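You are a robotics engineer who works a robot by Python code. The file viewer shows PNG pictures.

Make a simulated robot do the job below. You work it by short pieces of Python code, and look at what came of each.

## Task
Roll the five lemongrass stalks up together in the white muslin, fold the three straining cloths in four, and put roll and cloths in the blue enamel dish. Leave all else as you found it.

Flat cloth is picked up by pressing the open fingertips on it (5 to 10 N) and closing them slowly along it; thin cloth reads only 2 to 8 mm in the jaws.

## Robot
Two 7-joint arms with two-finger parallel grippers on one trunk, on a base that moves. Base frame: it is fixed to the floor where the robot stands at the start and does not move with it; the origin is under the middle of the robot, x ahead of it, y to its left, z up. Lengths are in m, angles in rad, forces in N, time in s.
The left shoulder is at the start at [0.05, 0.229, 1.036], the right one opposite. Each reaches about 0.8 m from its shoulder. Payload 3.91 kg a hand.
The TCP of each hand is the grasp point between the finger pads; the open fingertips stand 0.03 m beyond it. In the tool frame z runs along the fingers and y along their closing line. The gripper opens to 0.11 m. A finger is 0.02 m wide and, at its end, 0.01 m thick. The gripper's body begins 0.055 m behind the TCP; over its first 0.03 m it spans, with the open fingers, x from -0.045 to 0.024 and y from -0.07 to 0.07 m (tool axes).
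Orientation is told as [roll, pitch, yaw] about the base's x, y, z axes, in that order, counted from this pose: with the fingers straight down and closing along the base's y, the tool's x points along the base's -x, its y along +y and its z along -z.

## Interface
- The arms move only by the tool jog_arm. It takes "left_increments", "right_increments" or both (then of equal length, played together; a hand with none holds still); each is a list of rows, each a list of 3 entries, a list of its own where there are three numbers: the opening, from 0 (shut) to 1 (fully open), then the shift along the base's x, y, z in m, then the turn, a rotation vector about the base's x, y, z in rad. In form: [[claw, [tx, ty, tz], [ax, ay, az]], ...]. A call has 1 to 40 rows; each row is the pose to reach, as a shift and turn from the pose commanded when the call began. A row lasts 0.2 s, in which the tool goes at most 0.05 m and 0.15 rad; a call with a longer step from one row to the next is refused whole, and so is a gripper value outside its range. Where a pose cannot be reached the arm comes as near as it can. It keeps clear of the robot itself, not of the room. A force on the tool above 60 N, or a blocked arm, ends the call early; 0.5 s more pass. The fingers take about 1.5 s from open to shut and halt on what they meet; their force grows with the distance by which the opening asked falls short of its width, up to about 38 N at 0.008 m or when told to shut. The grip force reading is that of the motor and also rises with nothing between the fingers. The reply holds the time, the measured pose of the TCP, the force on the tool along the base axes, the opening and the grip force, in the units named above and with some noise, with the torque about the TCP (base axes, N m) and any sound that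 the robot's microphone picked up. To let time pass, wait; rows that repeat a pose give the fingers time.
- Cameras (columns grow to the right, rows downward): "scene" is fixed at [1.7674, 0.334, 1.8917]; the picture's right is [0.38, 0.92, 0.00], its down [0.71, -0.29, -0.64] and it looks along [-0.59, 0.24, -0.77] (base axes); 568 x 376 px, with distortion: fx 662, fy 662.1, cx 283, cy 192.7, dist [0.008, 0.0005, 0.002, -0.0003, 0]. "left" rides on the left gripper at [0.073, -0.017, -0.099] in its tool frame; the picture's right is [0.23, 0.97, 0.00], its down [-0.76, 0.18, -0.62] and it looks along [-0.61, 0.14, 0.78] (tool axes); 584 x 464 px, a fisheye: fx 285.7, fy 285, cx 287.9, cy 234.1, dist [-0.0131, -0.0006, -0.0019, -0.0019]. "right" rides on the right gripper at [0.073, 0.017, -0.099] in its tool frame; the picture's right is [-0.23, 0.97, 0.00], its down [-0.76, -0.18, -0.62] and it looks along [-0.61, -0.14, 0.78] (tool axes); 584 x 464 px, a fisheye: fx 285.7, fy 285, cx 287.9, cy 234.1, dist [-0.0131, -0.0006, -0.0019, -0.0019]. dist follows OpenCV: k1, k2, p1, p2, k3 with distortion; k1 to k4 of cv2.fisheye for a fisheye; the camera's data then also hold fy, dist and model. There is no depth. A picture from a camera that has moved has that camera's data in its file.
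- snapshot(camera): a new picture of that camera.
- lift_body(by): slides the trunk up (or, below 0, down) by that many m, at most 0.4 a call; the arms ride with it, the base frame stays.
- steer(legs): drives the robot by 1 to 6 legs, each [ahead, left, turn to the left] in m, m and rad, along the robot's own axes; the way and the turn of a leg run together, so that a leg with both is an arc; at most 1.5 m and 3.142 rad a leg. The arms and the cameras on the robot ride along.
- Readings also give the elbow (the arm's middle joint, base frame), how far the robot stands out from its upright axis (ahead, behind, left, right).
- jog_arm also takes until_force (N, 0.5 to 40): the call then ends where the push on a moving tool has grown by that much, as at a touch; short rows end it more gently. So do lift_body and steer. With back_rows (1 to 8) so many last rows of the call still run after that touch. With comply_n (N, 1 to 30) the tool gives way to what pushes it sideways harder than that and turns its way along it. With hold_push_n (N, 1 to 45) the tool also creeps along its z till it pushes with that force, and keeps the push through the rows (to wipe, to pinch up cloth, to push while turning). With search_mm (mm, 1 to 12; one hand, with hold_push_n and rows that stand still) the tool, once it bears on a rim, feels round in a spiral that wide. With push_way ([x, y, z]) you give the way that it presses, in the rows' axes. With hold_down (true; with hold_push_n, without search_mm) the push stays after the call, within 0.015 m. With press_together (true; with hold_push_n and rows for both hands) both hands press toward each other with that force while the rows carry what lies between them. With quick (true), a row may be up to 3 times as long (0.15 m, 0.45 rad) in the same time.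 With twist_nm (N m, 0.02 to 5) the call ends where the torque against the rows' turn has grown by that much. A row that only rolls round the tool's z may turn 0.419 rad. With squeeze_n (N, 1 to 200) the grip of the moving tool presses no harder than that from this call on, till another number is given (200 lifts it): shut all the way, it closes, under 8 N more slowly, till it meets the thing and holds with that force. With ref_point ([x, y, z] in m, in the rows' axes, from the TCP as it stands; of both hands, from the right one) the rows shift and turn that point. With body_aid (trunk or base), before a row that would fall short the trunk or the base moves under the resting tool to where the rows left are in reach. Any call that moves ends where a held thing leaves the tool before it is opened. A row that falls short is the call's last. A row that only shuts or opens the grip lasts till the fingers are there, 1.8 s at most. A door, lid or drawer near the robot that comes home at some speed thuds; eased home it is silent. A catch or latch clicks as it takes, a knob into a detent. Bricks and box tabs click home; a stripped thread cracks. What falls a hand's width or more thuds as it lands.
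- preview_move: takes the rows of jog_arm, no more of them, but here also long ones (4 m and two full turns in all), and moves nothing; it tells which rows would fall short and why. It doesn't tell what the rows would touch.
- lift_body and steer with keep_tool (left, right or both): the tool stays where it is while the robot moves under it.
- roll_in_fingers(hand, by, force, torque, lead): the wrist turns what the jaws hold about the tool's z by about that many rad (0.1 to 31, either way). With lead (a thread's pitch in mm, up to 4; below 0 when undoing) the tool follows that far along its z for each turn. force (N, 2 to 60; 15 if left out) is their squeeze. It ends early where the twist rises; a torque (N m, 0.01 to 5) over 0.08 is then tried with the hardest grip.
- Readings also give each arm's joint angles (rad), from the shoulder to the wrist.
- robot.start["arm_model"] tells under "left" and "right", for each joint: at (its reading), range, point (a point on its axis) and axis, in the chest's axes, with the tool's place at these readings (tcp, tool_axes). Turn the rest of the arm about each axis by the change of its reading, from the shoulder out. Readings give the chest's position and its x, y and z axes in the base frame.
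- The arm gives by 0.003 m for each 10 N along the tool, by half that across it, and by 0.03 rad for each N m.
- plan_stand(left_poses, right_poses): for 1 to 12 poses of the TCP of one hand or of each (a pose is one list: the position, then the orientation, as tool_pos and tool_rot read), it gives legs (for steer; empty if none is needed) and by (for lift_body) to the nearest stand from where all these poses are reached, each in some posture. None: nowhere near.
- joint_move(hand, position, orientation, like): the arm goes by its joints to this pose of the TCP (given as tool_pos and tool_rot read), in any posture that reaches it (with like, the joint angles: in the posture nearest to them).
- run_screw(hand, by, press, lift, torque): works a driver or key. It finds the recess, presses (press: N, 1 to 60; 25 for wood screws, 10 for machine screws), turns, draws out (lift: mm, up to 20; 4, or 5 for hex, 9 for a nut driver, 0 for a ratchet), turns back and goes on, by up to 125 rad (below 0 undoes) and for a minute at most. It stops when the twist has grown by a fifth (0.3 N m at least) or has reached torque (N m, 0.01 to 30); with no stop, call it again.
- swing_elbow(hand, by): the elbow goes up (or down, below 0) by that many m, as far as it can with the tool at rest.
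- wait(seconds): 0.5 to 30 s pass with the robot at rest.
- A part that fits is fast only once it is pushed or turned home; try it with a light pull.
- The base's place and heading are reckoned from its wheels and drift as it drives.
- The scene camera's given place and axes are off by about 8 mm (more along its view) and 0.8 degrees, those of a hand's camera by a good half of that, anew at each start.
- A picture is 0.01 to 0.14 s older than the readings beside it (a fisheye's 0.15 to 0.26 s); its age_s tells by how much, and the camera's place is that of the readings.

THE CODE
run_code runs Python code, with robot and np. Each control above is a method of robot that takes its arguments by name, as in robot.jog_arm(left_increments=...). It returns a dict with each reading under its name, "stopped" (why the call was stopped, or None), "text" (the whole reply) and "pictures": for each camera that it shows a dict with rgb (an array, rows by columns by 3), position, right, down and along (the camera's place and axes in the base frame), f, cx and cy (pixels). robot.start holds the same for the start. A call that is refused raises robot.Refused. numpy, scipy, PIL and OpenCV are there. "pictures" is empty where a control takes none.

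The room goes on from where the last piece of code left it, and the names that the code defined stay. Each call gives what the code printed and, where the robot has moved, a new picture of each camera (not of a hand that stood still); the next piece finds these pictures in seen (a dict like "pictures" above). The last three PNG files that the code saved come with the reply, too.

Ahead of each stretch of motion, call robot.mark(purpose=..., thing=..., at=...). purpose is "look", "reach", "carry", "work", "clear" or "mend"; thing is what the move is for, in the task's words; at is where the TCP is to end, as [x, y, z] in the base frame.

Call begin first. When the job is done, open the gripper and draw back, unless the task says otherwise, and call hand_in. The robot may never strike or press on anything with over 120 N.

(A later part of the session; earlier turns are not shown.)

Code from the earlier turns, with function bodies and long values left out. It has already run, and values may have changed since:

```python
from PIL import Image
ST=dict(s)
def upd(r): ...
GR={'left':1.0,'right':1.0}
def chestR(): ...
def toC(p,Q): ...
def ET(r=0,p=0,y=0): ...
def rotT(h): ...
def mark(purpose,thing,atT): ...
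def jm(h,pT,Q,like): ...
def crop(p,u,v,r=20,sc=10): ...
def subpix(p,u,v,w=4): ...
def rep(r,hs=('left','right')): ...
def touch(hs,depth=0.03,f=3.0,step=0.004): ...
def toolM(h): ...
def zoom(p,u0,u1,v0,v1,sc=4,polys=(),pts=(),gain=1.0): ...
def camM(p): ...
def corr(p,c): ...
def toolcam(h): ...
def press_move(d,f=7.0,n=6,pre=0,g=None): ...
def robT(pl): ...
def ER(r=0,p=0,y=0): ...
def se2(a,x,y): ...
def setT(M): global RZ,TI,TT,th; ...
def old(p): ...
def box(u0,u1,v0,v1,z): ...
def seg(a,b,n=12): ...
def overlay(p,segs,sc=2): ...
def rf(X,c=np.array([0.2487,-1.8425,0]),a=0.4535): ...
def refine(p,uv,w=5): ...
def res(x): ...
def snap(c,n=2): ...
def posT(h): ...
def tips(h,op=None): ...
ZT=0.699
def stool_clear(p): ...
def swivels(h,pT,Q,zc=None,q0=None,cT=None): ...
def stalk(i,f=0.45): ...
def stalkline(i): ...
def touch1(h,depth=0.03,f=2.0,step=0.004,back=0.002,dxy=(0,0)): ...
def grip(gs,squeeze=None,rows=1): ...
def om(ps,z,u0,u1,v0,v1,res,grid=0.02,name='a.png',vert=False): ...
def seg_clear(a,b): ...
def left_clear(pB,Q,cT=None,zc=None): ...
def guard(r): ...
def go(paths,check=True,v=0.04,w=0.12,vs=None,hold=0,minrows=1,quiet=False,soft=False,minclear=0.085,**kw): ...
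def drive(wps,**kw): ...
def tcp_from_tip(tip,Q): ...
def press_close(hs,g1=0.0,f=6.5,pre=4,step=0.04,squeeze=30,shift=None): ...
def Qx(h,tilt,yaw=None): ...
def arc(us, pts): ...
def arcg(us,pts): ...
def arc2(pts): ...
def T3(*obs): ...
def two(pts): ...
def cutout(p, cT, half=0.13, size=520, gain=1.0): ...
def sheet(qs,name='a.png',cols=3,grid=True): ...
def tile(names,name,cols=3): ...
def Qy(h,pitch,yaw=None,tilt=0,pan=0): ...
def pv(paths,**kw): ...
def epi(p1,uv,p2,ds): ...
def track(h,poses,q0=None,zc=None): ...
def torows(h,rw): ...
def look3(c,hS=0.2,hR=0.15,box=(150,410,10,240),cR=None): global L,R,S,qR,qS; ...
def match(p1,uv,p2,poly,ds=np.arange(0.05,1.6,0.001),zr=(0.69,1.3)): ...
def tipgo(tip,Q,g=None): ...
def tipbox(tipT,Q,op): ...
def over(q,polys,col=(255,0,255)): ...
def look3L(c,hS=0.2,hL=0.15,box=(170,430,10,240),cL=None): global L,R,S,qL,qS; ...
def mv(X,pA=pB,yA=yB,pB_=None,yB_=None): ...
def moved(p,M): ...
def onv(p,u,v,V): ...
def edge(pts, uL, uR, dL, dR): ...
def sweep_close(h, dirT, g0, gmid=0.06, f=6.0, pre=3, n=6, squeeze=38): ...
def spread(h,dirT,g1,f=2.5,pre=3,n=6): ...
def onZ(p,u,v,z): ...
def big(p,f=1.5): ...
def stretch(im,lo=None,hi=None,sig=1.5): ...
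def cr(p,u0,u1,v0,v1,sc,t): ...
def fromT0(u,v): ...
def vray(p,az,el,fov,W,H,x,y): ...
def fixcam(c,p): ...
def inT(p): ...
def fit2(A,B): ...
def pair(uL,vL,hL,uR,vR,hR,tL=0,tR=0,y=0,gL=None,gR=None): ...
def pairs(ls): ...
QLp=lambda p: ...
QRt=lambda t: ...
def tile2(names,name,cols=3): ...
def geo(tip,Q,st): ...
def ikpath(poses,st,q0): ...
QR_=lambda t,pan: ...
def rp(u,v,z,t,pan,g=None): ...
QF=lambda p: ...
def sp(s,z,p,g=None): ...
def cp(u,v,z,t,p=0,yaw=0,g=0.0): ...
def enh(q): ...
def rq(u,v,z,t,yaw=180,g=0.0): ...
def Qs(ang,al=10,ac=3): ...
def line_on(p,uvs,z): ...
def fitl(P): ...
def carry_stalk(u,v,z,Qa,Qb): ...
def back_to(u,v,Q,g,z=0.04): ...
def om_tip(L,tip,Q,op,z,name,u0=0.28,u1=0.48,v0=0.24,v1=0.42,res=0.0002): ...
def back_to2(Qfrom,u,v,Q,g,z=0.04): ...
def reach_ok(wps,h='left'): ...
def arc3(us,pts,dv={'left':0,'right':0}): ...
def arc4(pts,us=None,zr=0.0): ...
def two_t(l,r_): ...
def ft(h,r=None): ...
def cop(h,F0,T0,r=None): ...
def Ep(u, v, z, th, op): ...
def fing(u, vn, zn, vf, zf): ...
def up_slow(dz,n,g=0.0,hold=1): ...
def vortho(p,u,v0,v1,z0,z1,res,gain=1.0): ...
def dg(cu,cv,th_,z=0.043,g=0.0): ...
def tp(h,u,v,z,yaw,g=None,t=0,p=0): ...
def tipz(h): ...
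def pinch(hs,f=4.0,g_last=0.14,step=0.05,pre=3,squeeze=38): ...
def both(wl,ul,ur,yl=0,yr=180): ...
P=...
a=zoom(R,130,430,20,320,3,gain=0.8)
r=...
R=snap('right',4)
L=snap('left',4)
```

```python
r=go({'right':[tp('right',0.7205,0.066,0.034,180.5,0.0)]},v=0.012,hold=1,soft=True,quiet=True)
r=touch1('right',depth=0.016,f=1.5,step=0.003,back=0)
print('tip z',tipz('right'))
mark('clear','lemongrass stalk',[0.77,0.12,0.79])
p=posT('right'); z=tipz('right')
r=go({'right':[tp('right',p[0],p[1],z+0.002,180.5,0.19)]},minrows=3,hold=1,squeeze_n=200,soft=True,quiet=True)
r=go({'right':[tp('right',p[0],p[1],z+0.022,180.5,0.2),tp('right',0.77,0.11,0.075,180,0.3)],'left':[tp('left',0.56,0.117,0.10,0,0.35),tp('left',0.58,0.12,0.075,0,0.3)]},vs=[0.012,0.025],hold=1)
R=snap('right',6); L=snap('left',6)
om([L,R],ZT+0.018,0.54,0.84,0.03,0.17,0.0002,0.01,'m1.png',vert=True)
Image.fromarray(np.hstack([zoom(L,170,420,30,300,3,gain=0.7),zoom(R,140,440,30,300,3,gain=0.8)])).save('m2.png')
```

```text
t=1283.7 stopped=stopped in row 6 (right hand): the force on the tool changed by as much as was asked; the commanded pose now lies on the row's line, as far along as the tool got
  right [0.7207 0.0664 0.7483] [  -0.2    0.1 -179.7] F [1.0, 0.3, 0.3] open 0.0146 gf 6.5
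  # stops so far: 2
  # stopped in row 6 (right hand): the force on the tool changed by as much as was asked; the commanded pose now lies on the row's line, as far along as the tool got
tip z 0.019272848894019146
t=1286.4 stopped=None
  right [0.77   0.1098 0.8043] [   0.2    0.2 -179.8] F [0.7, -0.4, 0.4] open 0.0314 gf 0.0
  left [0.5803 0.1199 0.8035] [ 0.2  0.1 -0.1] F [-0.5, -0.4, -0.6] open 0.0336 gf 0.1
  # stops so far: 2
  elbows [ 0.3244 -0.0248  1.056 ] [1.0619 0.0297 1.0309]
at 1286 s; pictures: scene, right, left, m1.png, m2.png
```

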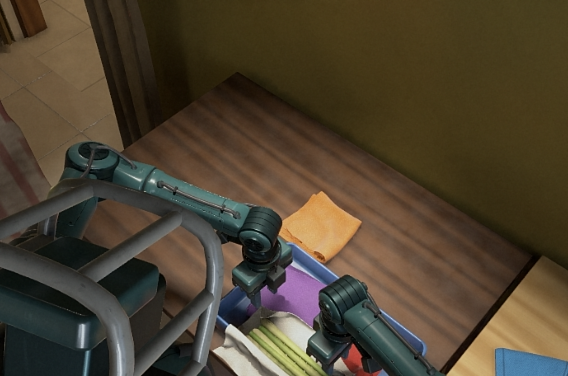

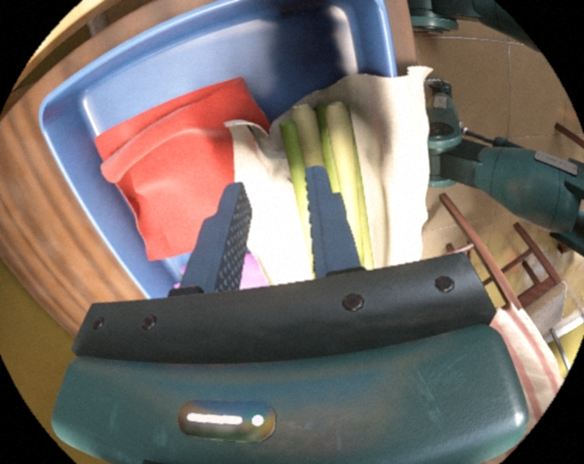

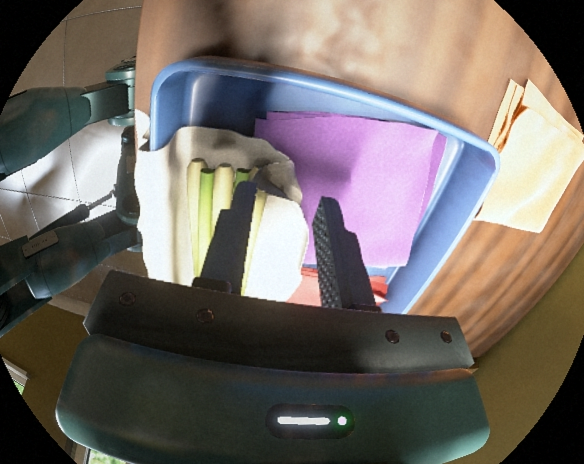

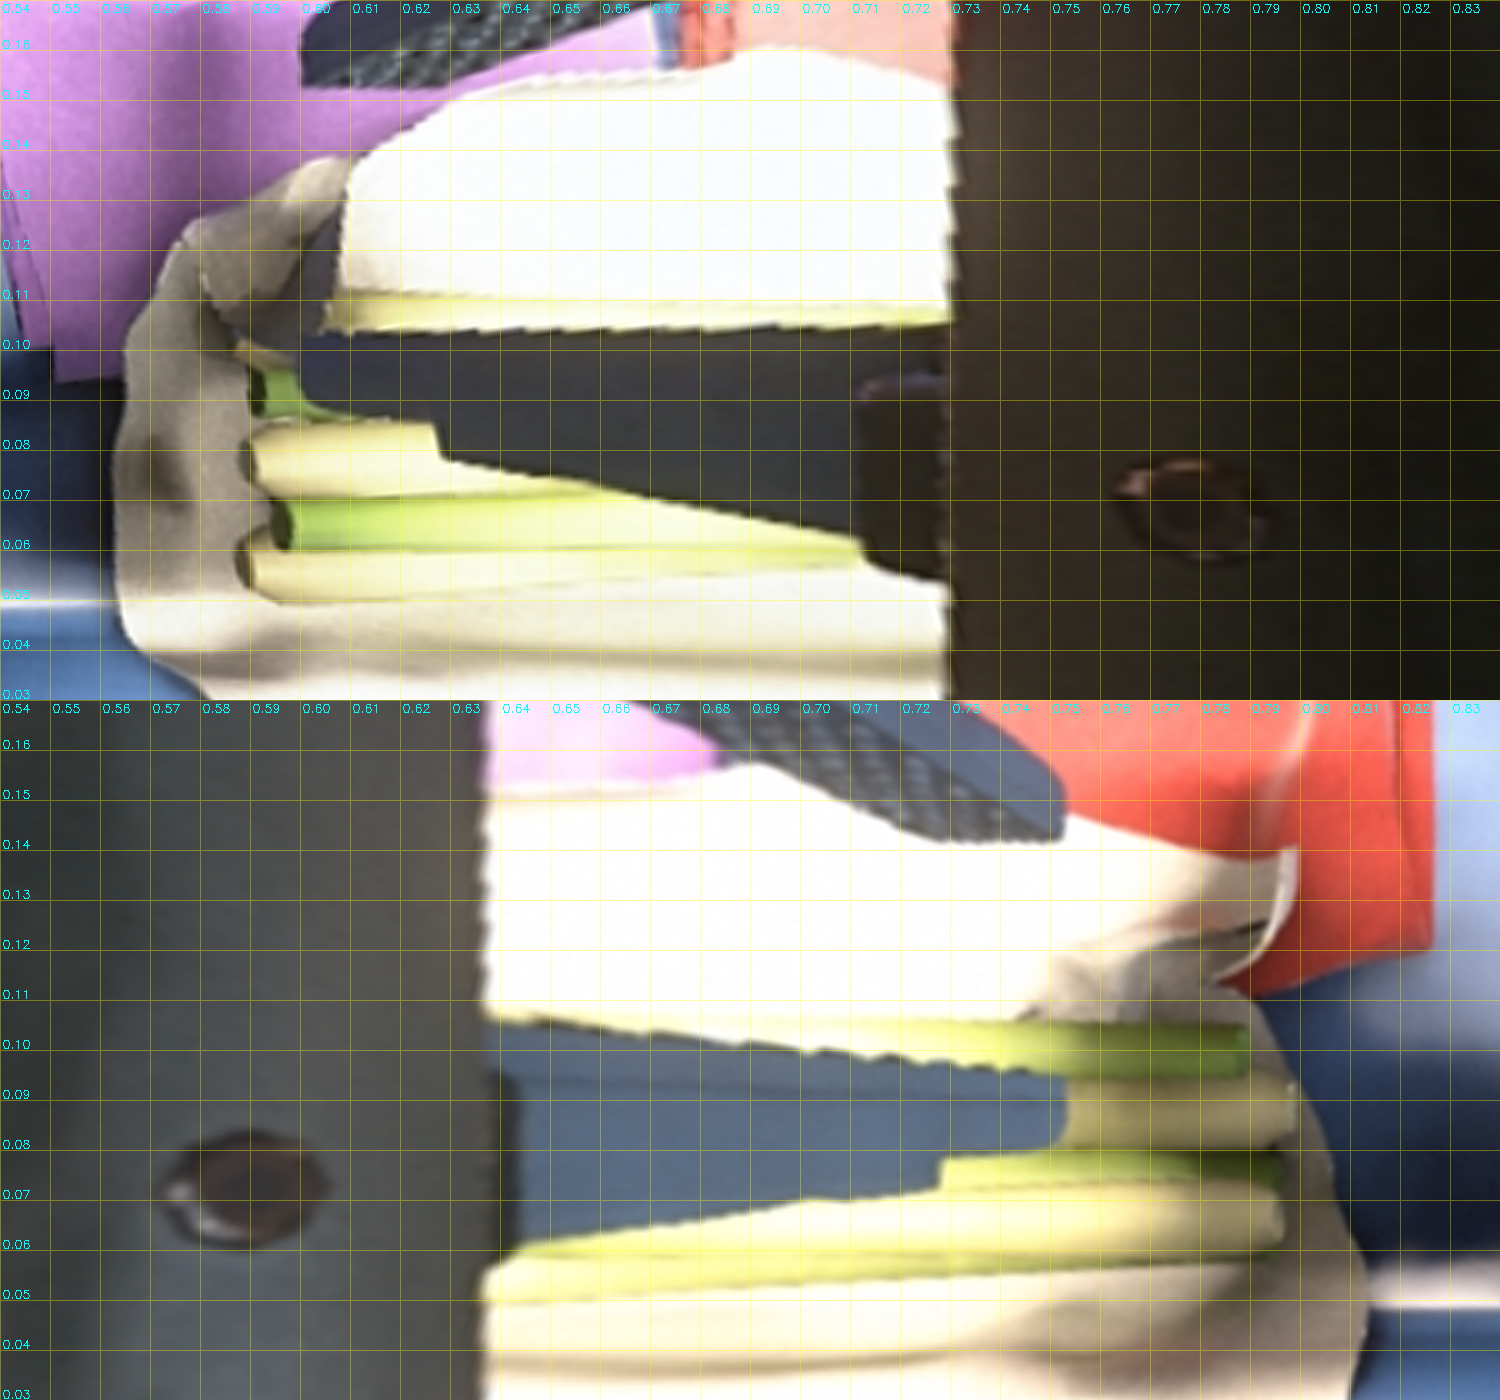

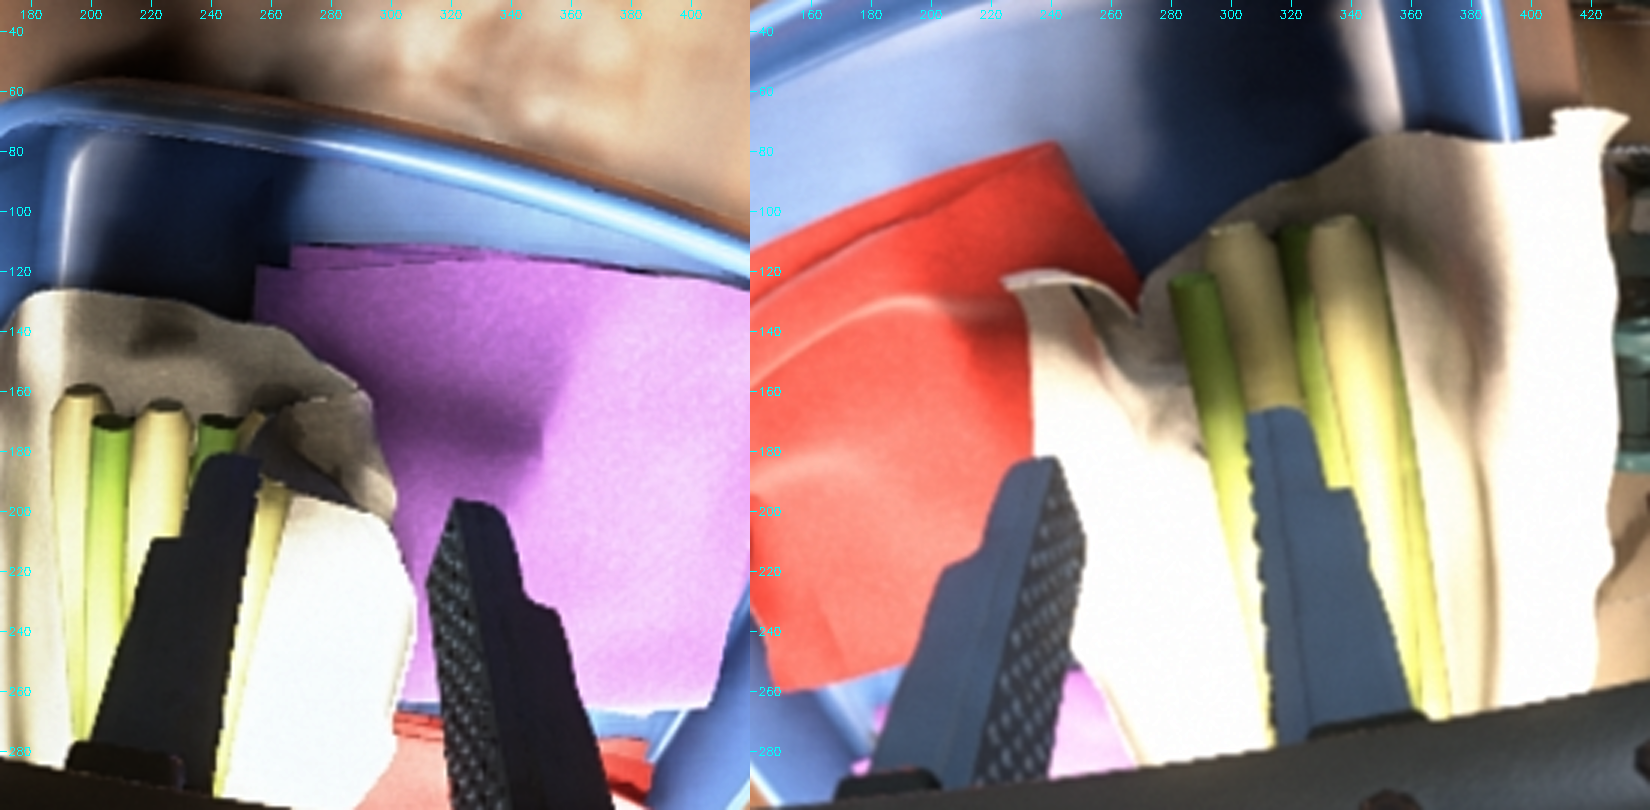

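```python
mark('mend','white muslin',list(tp('left',0.566,0.172,0.019,0,0.0)[0]))
P={'left':[tp('left',0.592,0.092,0.05,0,0.03),tp('left',0.594,0.088,0.0295,0,0.0)],
   'right':[tp('right',0.785,0.122,0.075,220,0.36),tp('right',0.79,0.128,0.07,235,0.4)]}
r=go(P,vs=[0.02,0.01],w=0.14,quiet=True)
P={'left':[tp('left',0.592,0.105,0.0295,0,0.0),tp('left',0.585,0.127,0.025,0,0.0),tp('left',0.574,0.152,0.019,0,0.0),tp('left',0.566,0.175,0.018,0,0.0)],
   'right':[tp('right',0.79,0.128,0.07,243,0.4),tp('right',0.79,0.128,0.068,252,0.4),tp('right',0.79,0.128,0.066,261,0.4),tp('right',0.79,0.128,0.064,270,0.4)]}
r=go(P,v=0.01,w=0.14,quiet=True)
P={'left':[tp('left',0.567,0.177,0.04,-5,0.05),tp('left',0.59,0.142,0.068,-90,0.33)]}
r=go(P,v=0.02,w=0.14,hold=1)
R=snap('right',6); L=snap('left',6)
om([L,R],ZT+0.018,0.54,0.84,0.04,0.18,0.0002,0.01,'m1.png',vert=True)
Image.fromarray(np.hstack([zoom(L,170,470,60,300,3,gain=0.7),zoom(R,120,420,60,300,3,gain=0.8)])).save('m2.png')
```

```text
t=1294.2 stopped=None
  left [0.5901 0.1422 0.7975] [  0.    0.1 -89.9] F [-0.4, -0.2, -0.9] open 0.035 gf 0.1
  # stops so far: 2
  elbows [ 0.3413 -0.0062  1.07  ] [1.0718 0.035  1.0559]
at 1294 s; pictures: scene, right, left, m1.png, m2.png
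```

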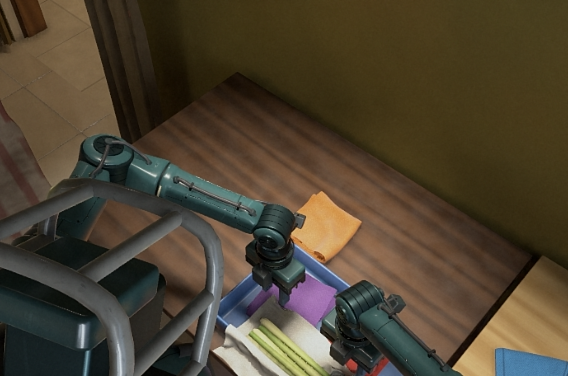

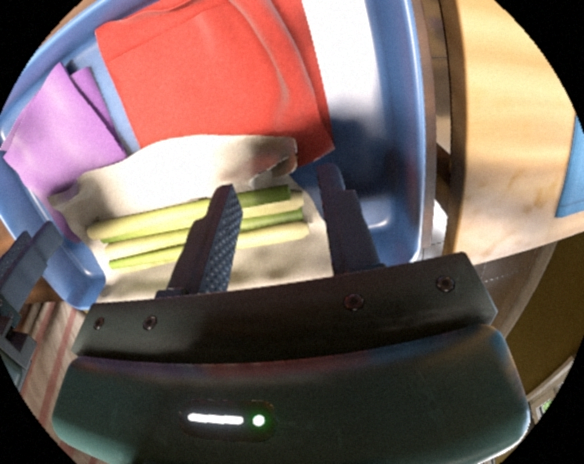

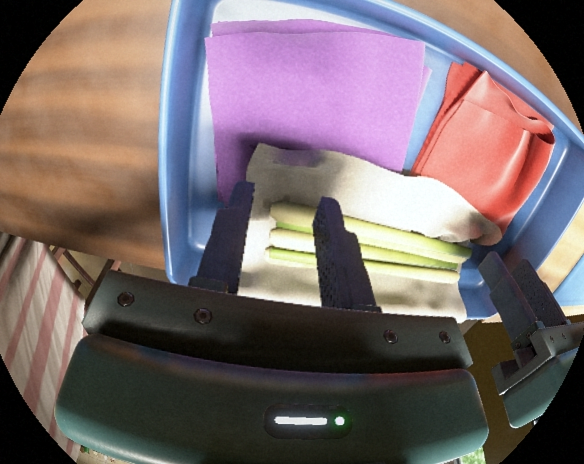

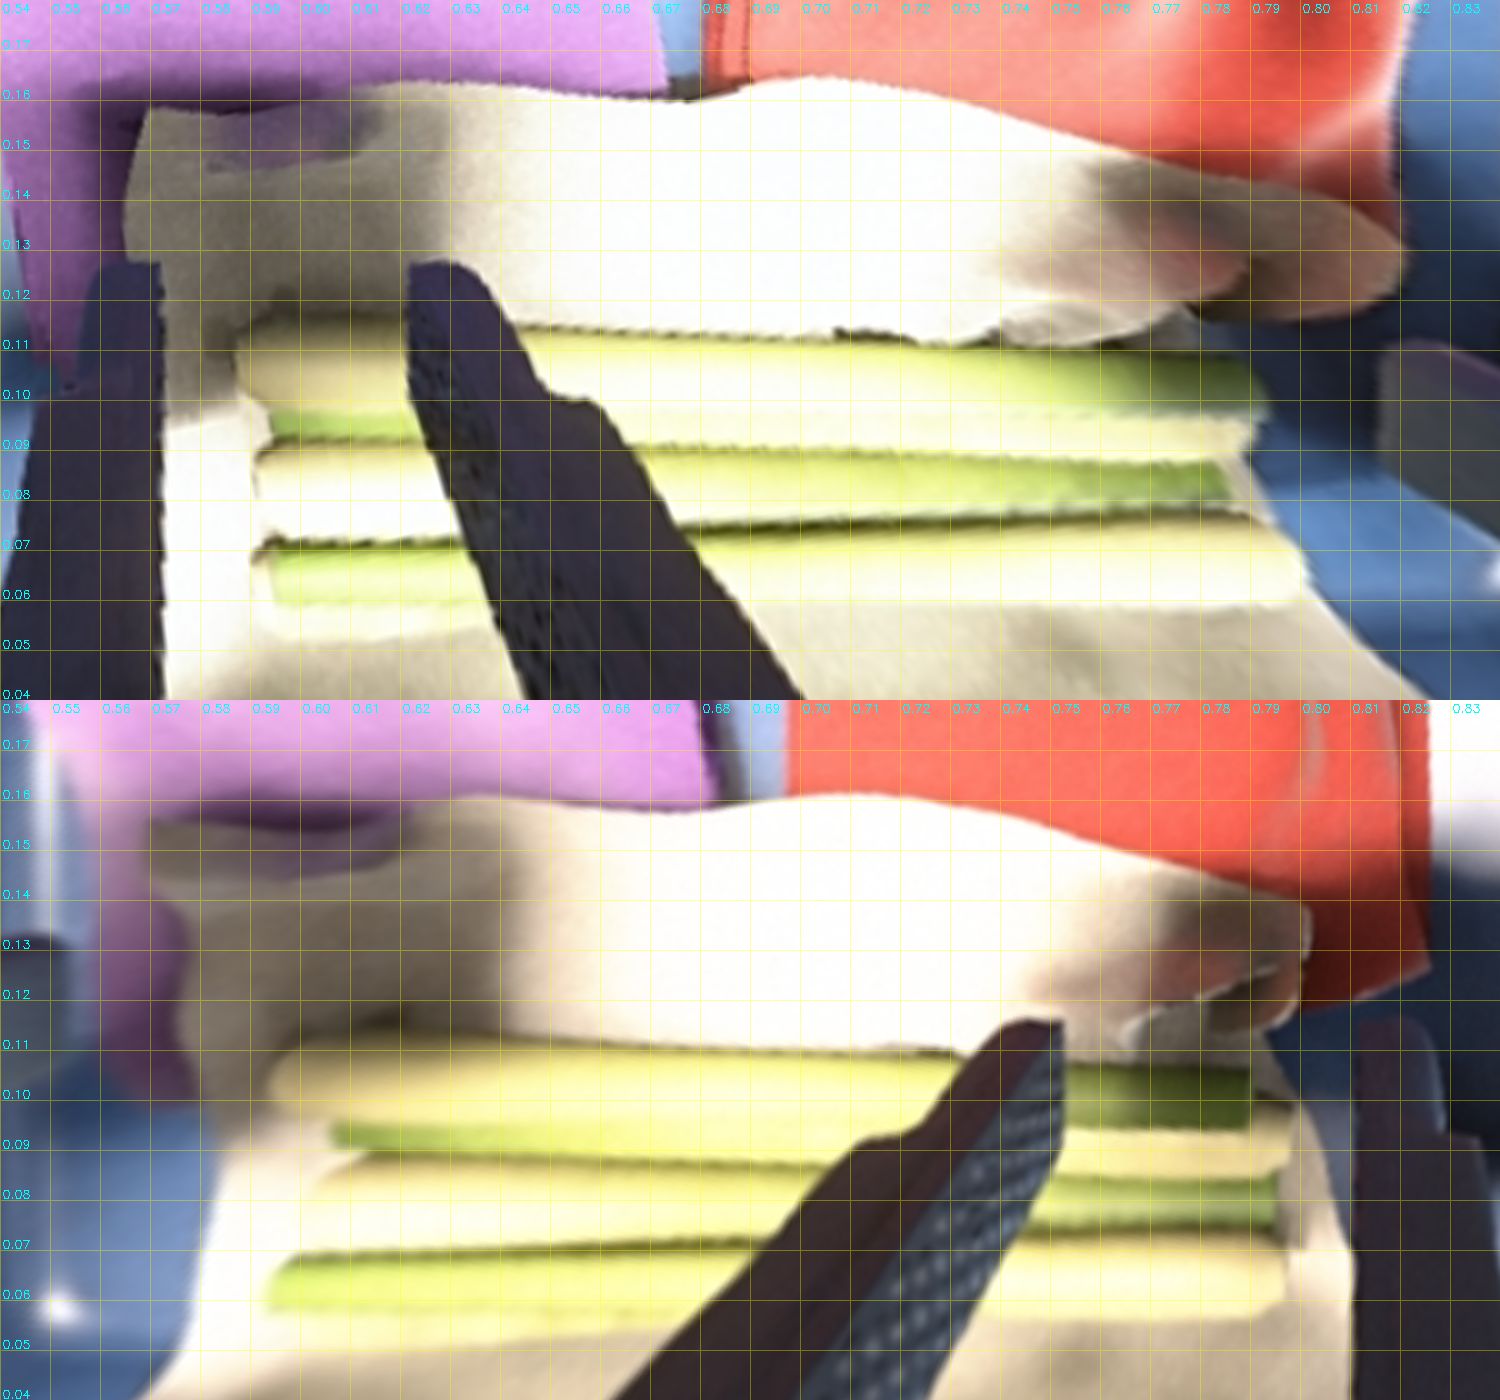

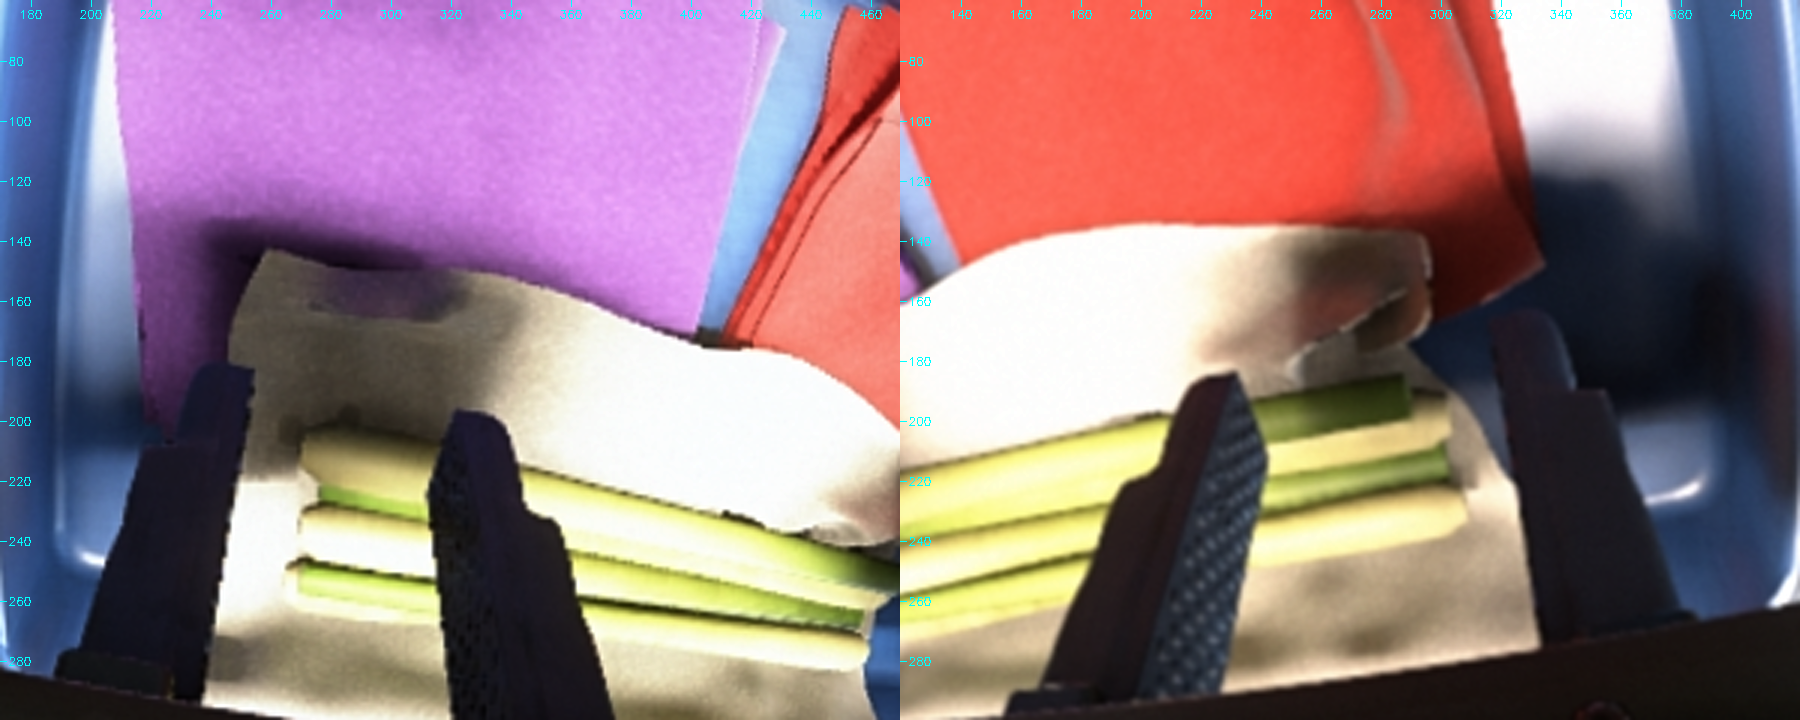

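```python
P={'right':[tp('right',0.7825,0.133,0.035,270,0.45,p=-8)],'left':[tp('left',0.575,0.144,0.068,-90,0.32)]}
r=go(P,v=0.015,hold=2,quiet=True)
F0,T0=ft('right')
r=touch1('right',depth=0.025,f=2.0,step=0.003,back=0)
print('tip z',tipz('right'),cop('right',F0,T0))
R=snap('right',4)
Image.fromarray(zoom(R,150,420,80,290,5,gain=1.2)).save('m2.png')
```

```text
t=1297.7 stopped=stopped in row 9 (right hand): the force on the tool changed by as much as was asked; the commanded pose now lies on the row's line, as far along as the tool got
  right [0.7788 0.1333 0.7444] [  7.7  -0.2 -90. ] F [1.2, 0.2, 1.8] open 0.0498 gf 0.1
  # stops so far: 2
  # stopped in row 9 (right hand): the force on the tool changed by as much as was asked; the commanded pose now lies on the row's line, as far along as the tool got
tip z 0.015372848894019131 {'F': array([-0.06, -0.08,  1.8 ]), 'T': array([0.006, 0.008, 0.01 ]), 'rv': np.float64(0.0046), 'ru': np.float64(-0.0035)}
at 1298 s; pictures: scene, right, left, m2.png
```

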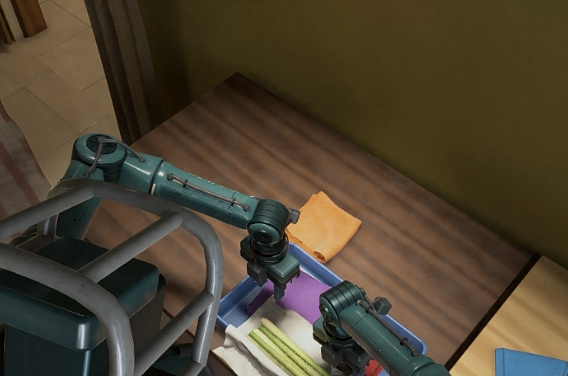

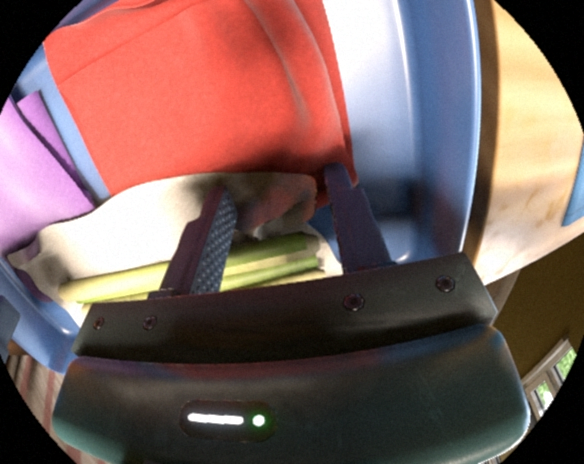

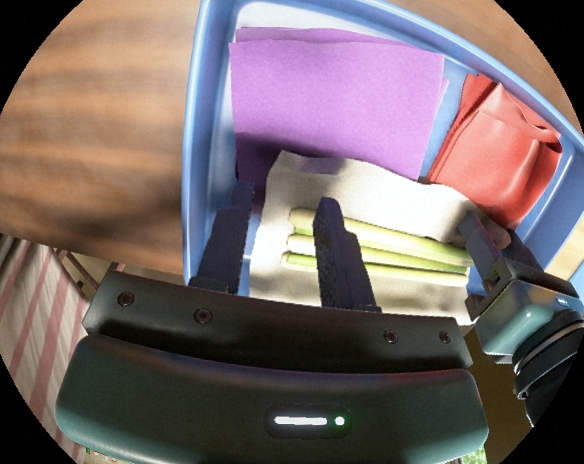

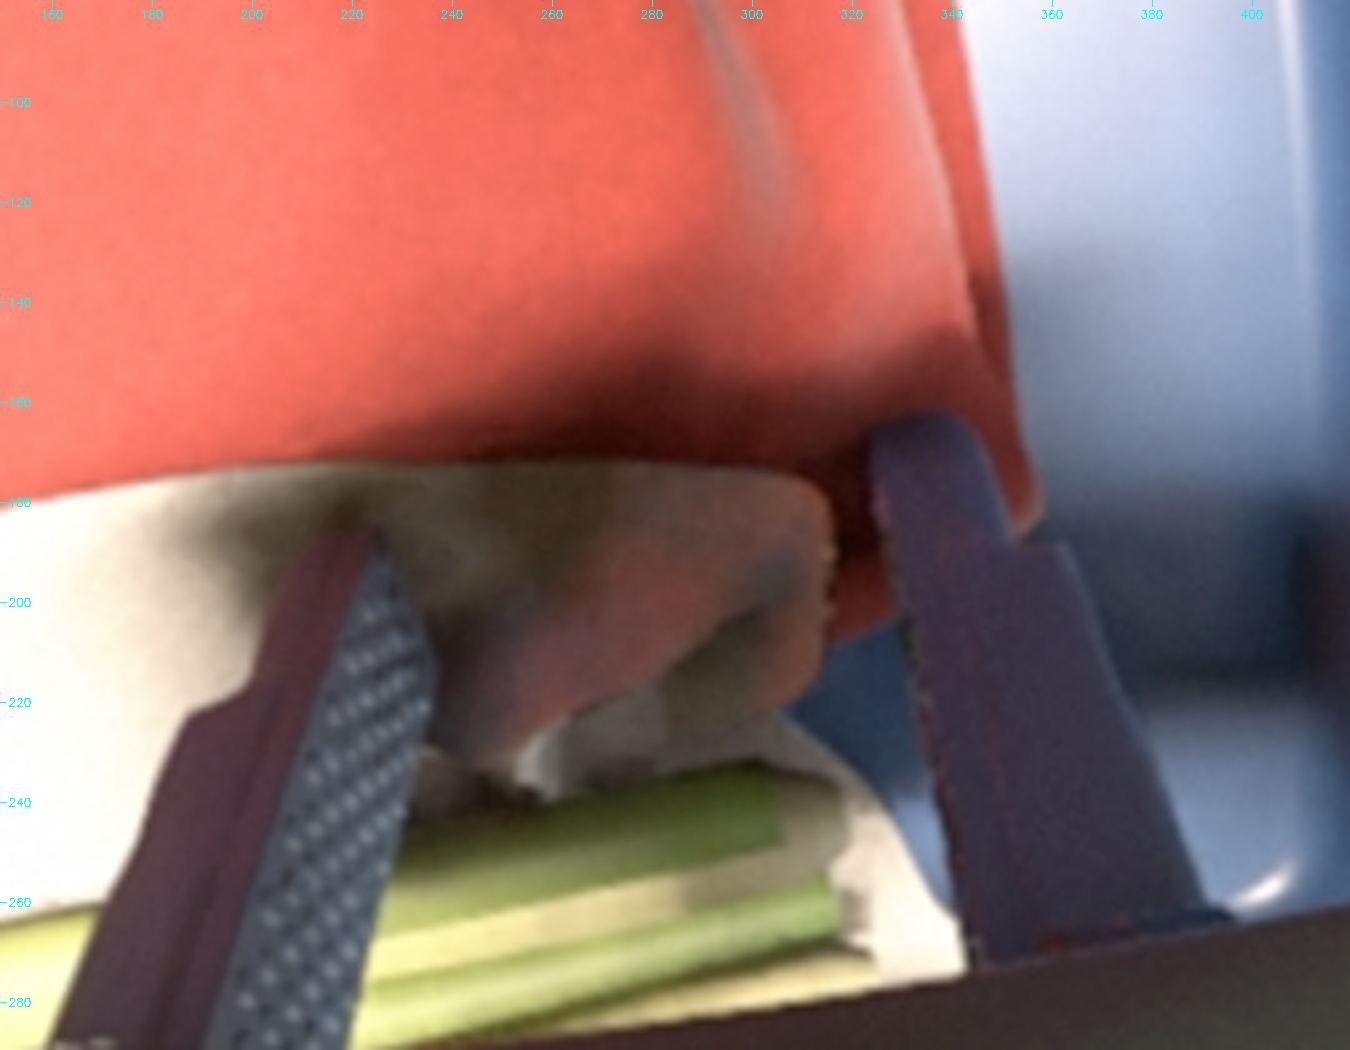

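```python
r=sweep_close('right',(-1,0),0.45,gmid=0.14,f=3.0,pre=1,n=6)
print('tip z',tipz('right'))
R=snap('right',4); a=zoom(R,150,420,80,290,3,gain=1.2)
p=posT('right')
r=go({'right':[tp('right',0.772,0.137,0.024,270,0.0,p=-6),tp('right',0.79,0.146,0.028,270,0.0,p=-2)]},v=0.008,hold=2)
R=snap('right',4); L=snap('left',4)
Image.fromarray(np.hstack([a,zoom(R,150,420,80,290,3,gain=1.2)])).save('m2.png')
om([L],ZT+0.016,0.54,0.84,0.04,0.18,0.0002,0.01,'m1.png',vert=True)
```

```text
t=1304.2 stopped=None
  right [0.762  0.1323 0.7422] [  8.1  -0.1 -90. ] F [1.5, 0.4, 2.9] open 0.0084 gf 15.8
  # stops so far: 2
tip z 0.01317284889401904
t=1305.9 stopped=None
  right [0.7887 0.1461 0.7556] [  1.7   0.  -89.9] F [0.8, -0.3, 0.2] open 0.0084 gf 14.7
  # stops so far: 2
  elbows [ 0.3326 -0.0132  1.072 ] [1.0517 0.036  1.0401]
at 1306 s; pictures: scene, right, m2.png, m1.png
```

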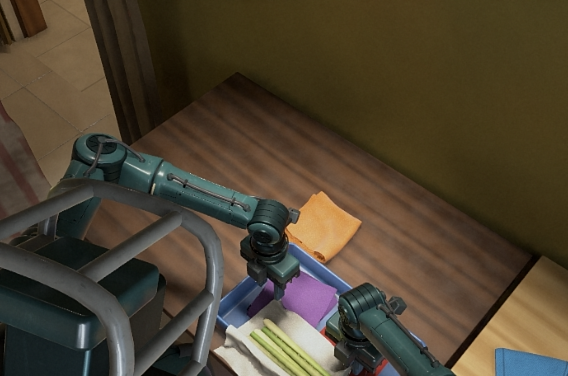

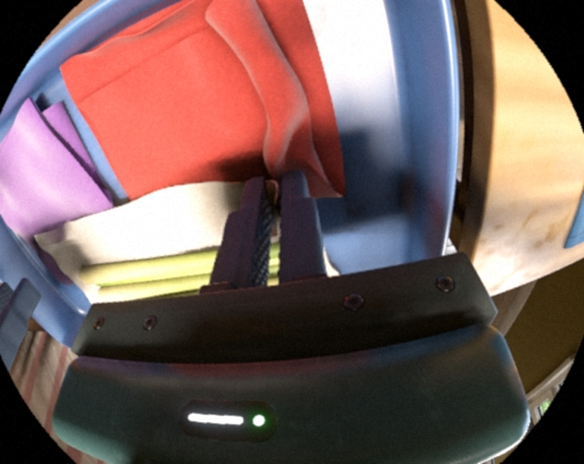

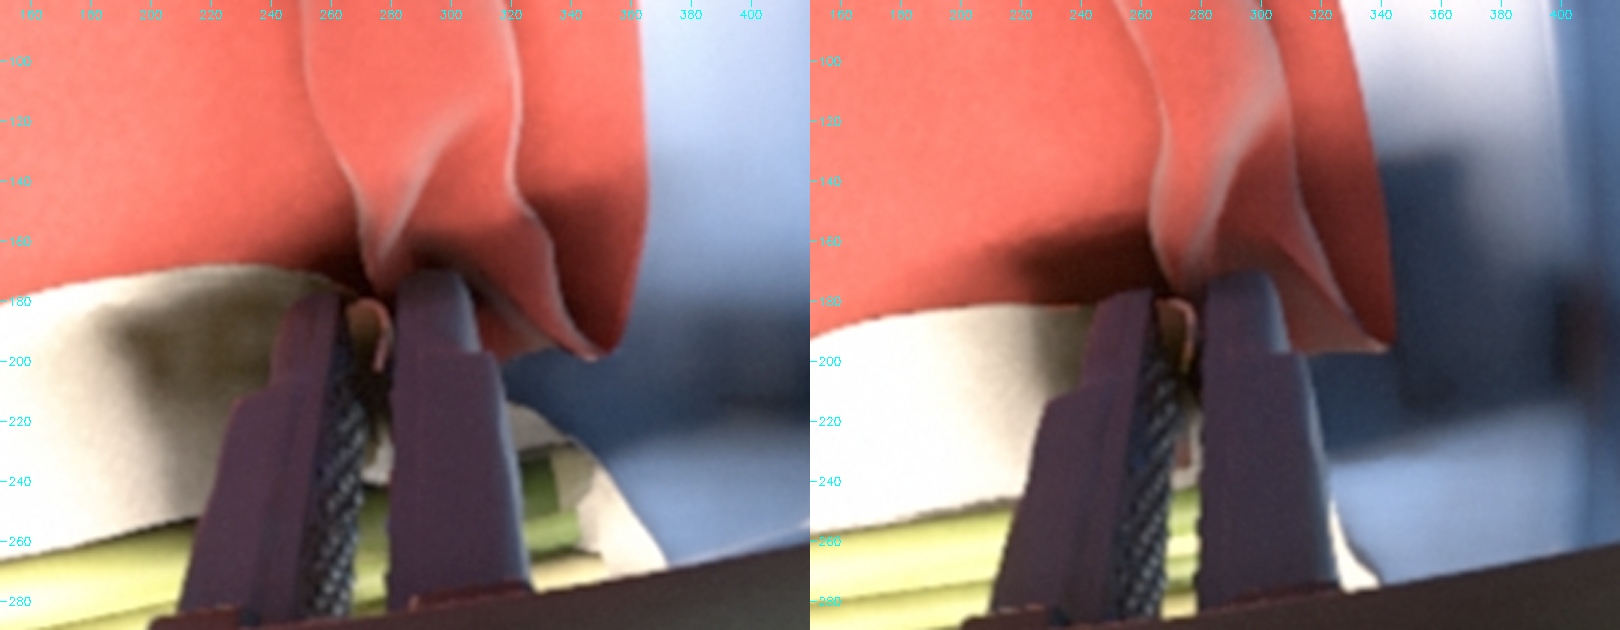

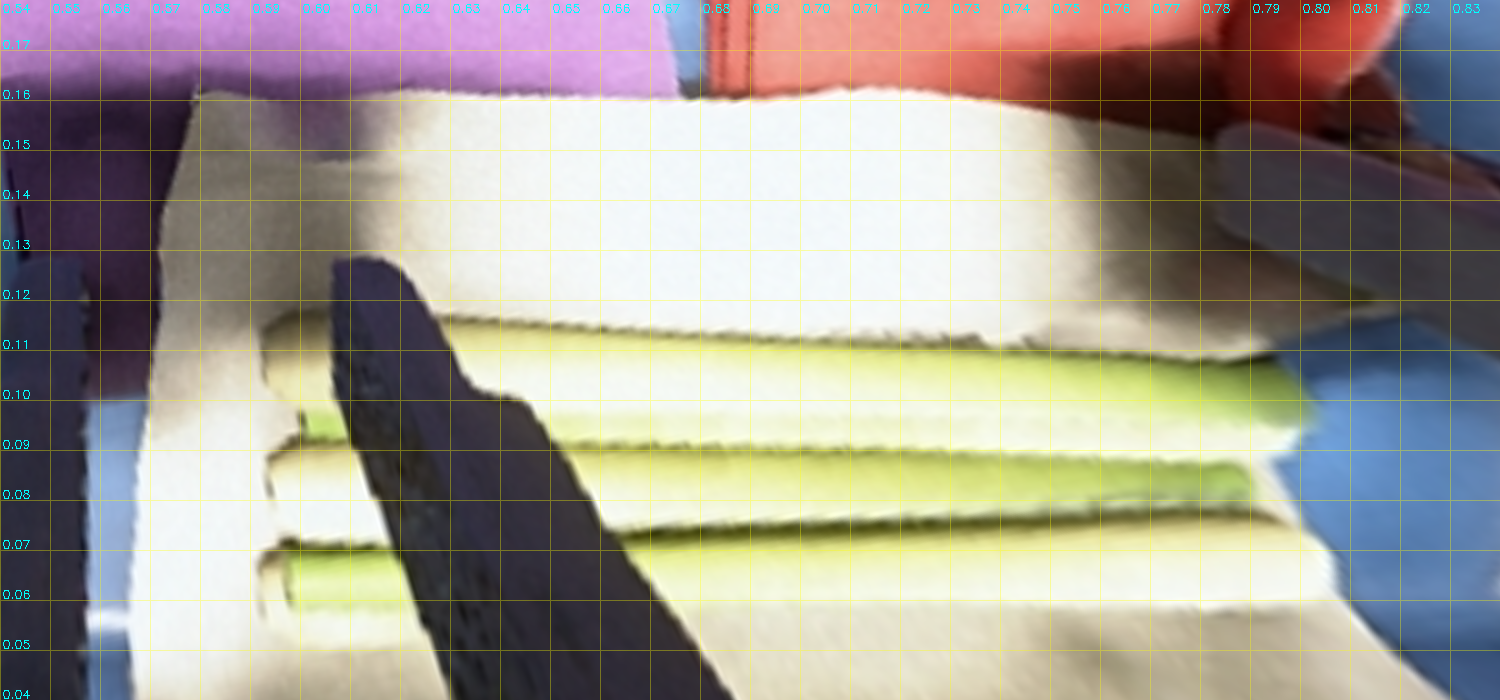

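```python
mark('mend','straining cloth (red)',list(tp('right',0.81,0.146,0.05,270,0.4)[0]))
r=go({'right':[tp('right',0.786,0.145,0.020,270,0.0,p=0)]},v=0.008,quiet=True)
r=go({'right':[tp('right',0.796,0.145,0.019,270,0.27,p=0)]},minrows=4,hold=1,squeeze_n=200,quiet=True)
r=go({'right':[tp('right',0.815,0.146,0.019,270,0.3),tp('right',0.838,0.148,0.018,270,0.3),tp('right',0.836,0.148,0.045,270,0.32),tp('right',0.80,0.15,0.07,270,0.33)]},vs=[0.008,0.008,0.015,0.02],hold=1)
R=snap('right',6); L=snap('left',4)
Image.fromarray(zoom(R,100,420,0,290,4,gain=1.0)).save('m2.png')
om([R],ZT+0.016,0.66,0.88,0.04,0.26,0.0002,0.01,'m1.png',vert=True)
```

```text
t=1310.5 stopped=None
  right [0.8003 0.1504 0.7996] [ -0.    0.2 -90. ] F [1.3, 0.2, 0.5] open 0.0361 gf 0.0
  # stops so far: 2
  elbows [ 0.3325 -0.0135  1.0711] [1.0744 0.0368 1.0631]
at 1311 s; pictures: scene, right, m2.png, m1.png
```

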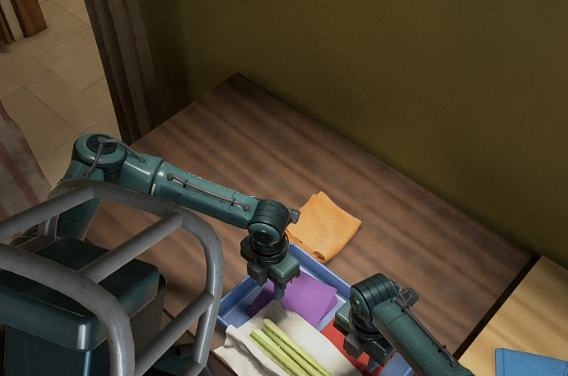

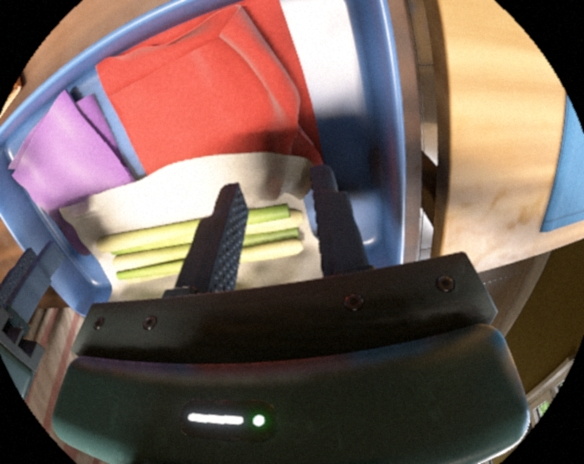

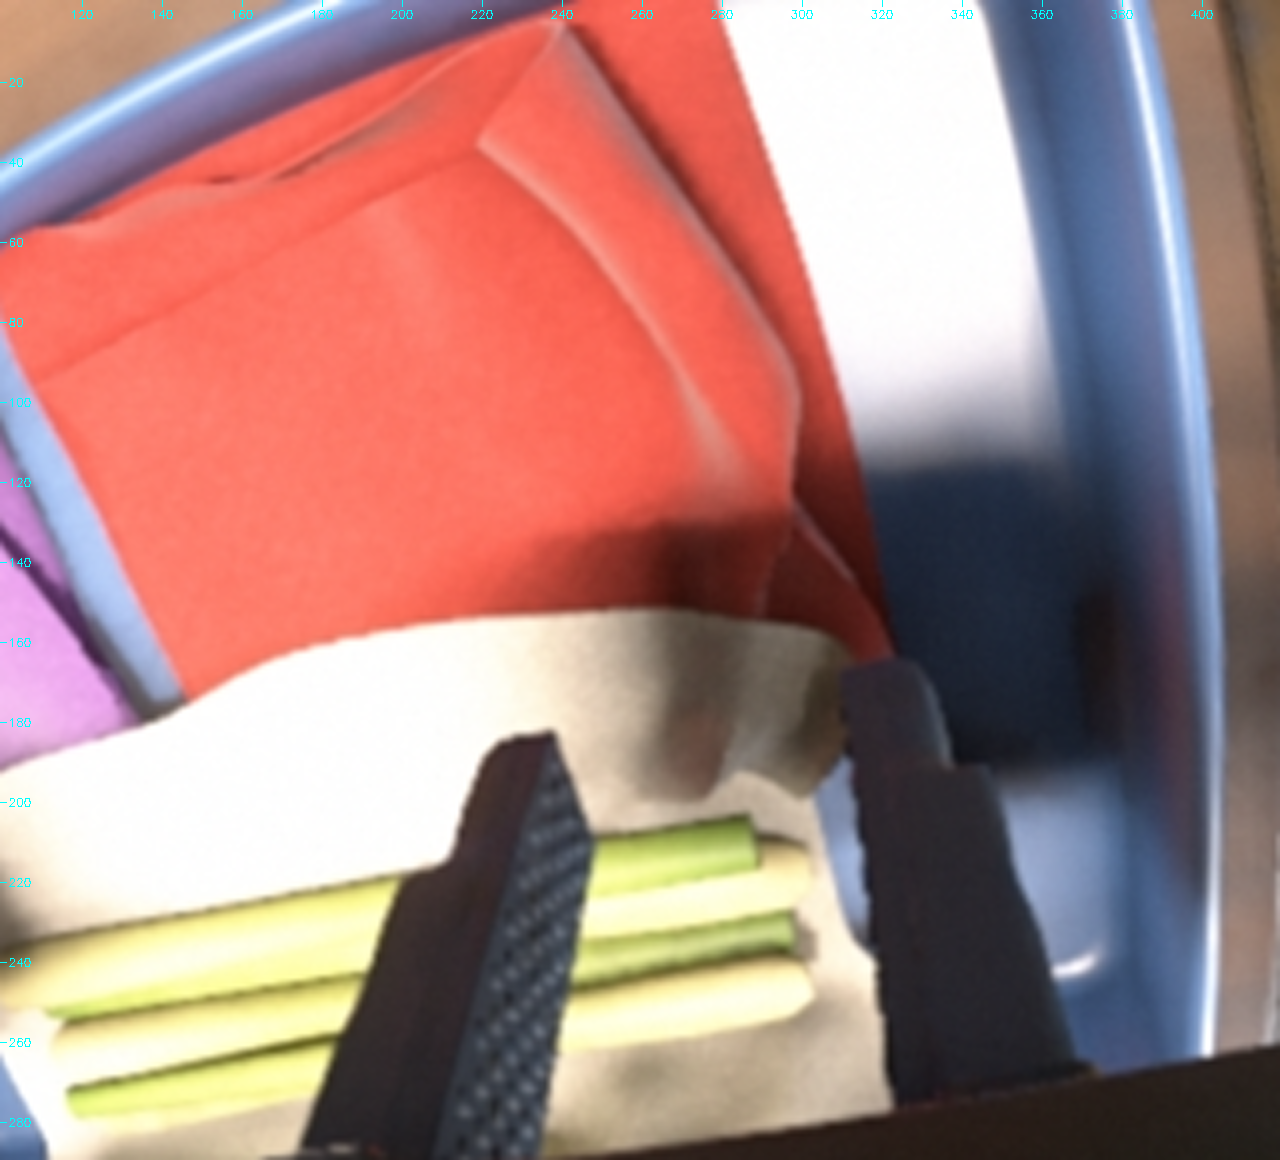

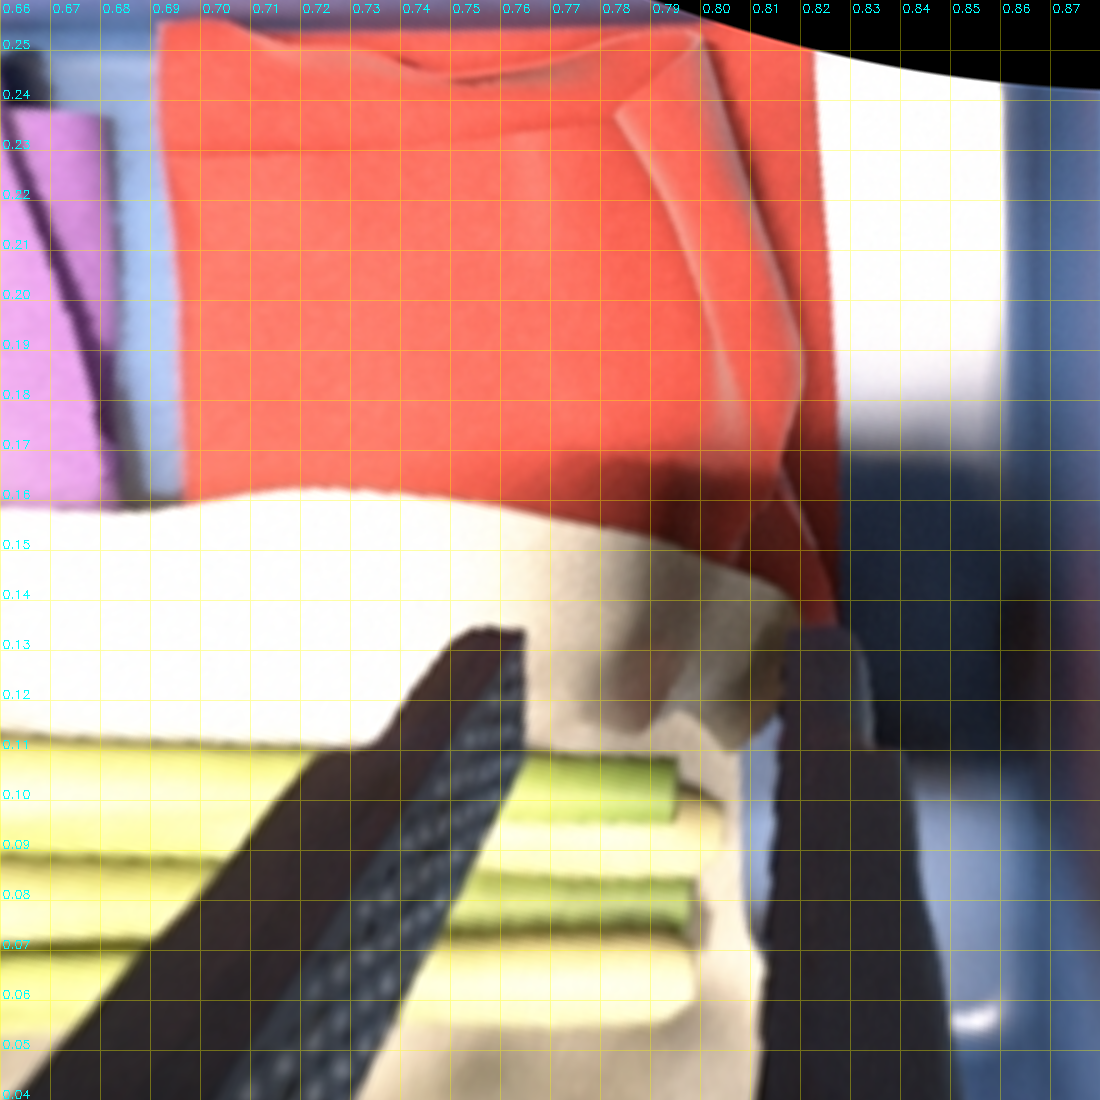

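```python
mark('mend','white muslin',list(tp('right',0.765,0.143,0.013,270,0.3)[0]))
r=go({'right':[tp('right',0.772,0.144,0.05,270,0.3),tp('right',0.765,0.1425,0.028,270,0.3)]},v=0.018,hold=2,quiet=True)
F0,T0=ft('right')
r=touch1('right',depth=0.021,f=2.5,step=0.003,back=0)
r=upd(robot.jog_arm(right_increments=[[GR['right'],[0,0,0],[0,0,0]]]*3,hold_push_n=5.0))
print('tip z',tipz('right'),cop('right',F0,T0))
R=snap('right',4)
Image.fromarray(zoom(R,150,420,80,290,5,gain=1.2)).save('m2.png')
```

```text
t=1314.0 stopped=stopped in row 7 (right hand): the force on the tool changed by as much as was asked; the commanded pose now lies on the row's line, as far along as the tool got
  right [0.7657 0.1426 0.7403] [  0.1   0.3 -89.9] F [1.2, 0.3, 2.3] open 0.033 gf 0.0
  # stops so far: 2
  # stopped in row 7 (right hand): the force on the tool changed by as much as was asked; the commanded pose now lies on the row's line, as far along as the tool got
tip z 0.01107284889401905 {'F': array([ 0.58, -0.91,  4.7 ]), 'T': array([ 0.046, -0.021, -0.01 ]), 'rv': np.float64(0.0157), 'ru': np.float64(0.0008)}
at 1315 s; pictures: scene, right, m2.png
```

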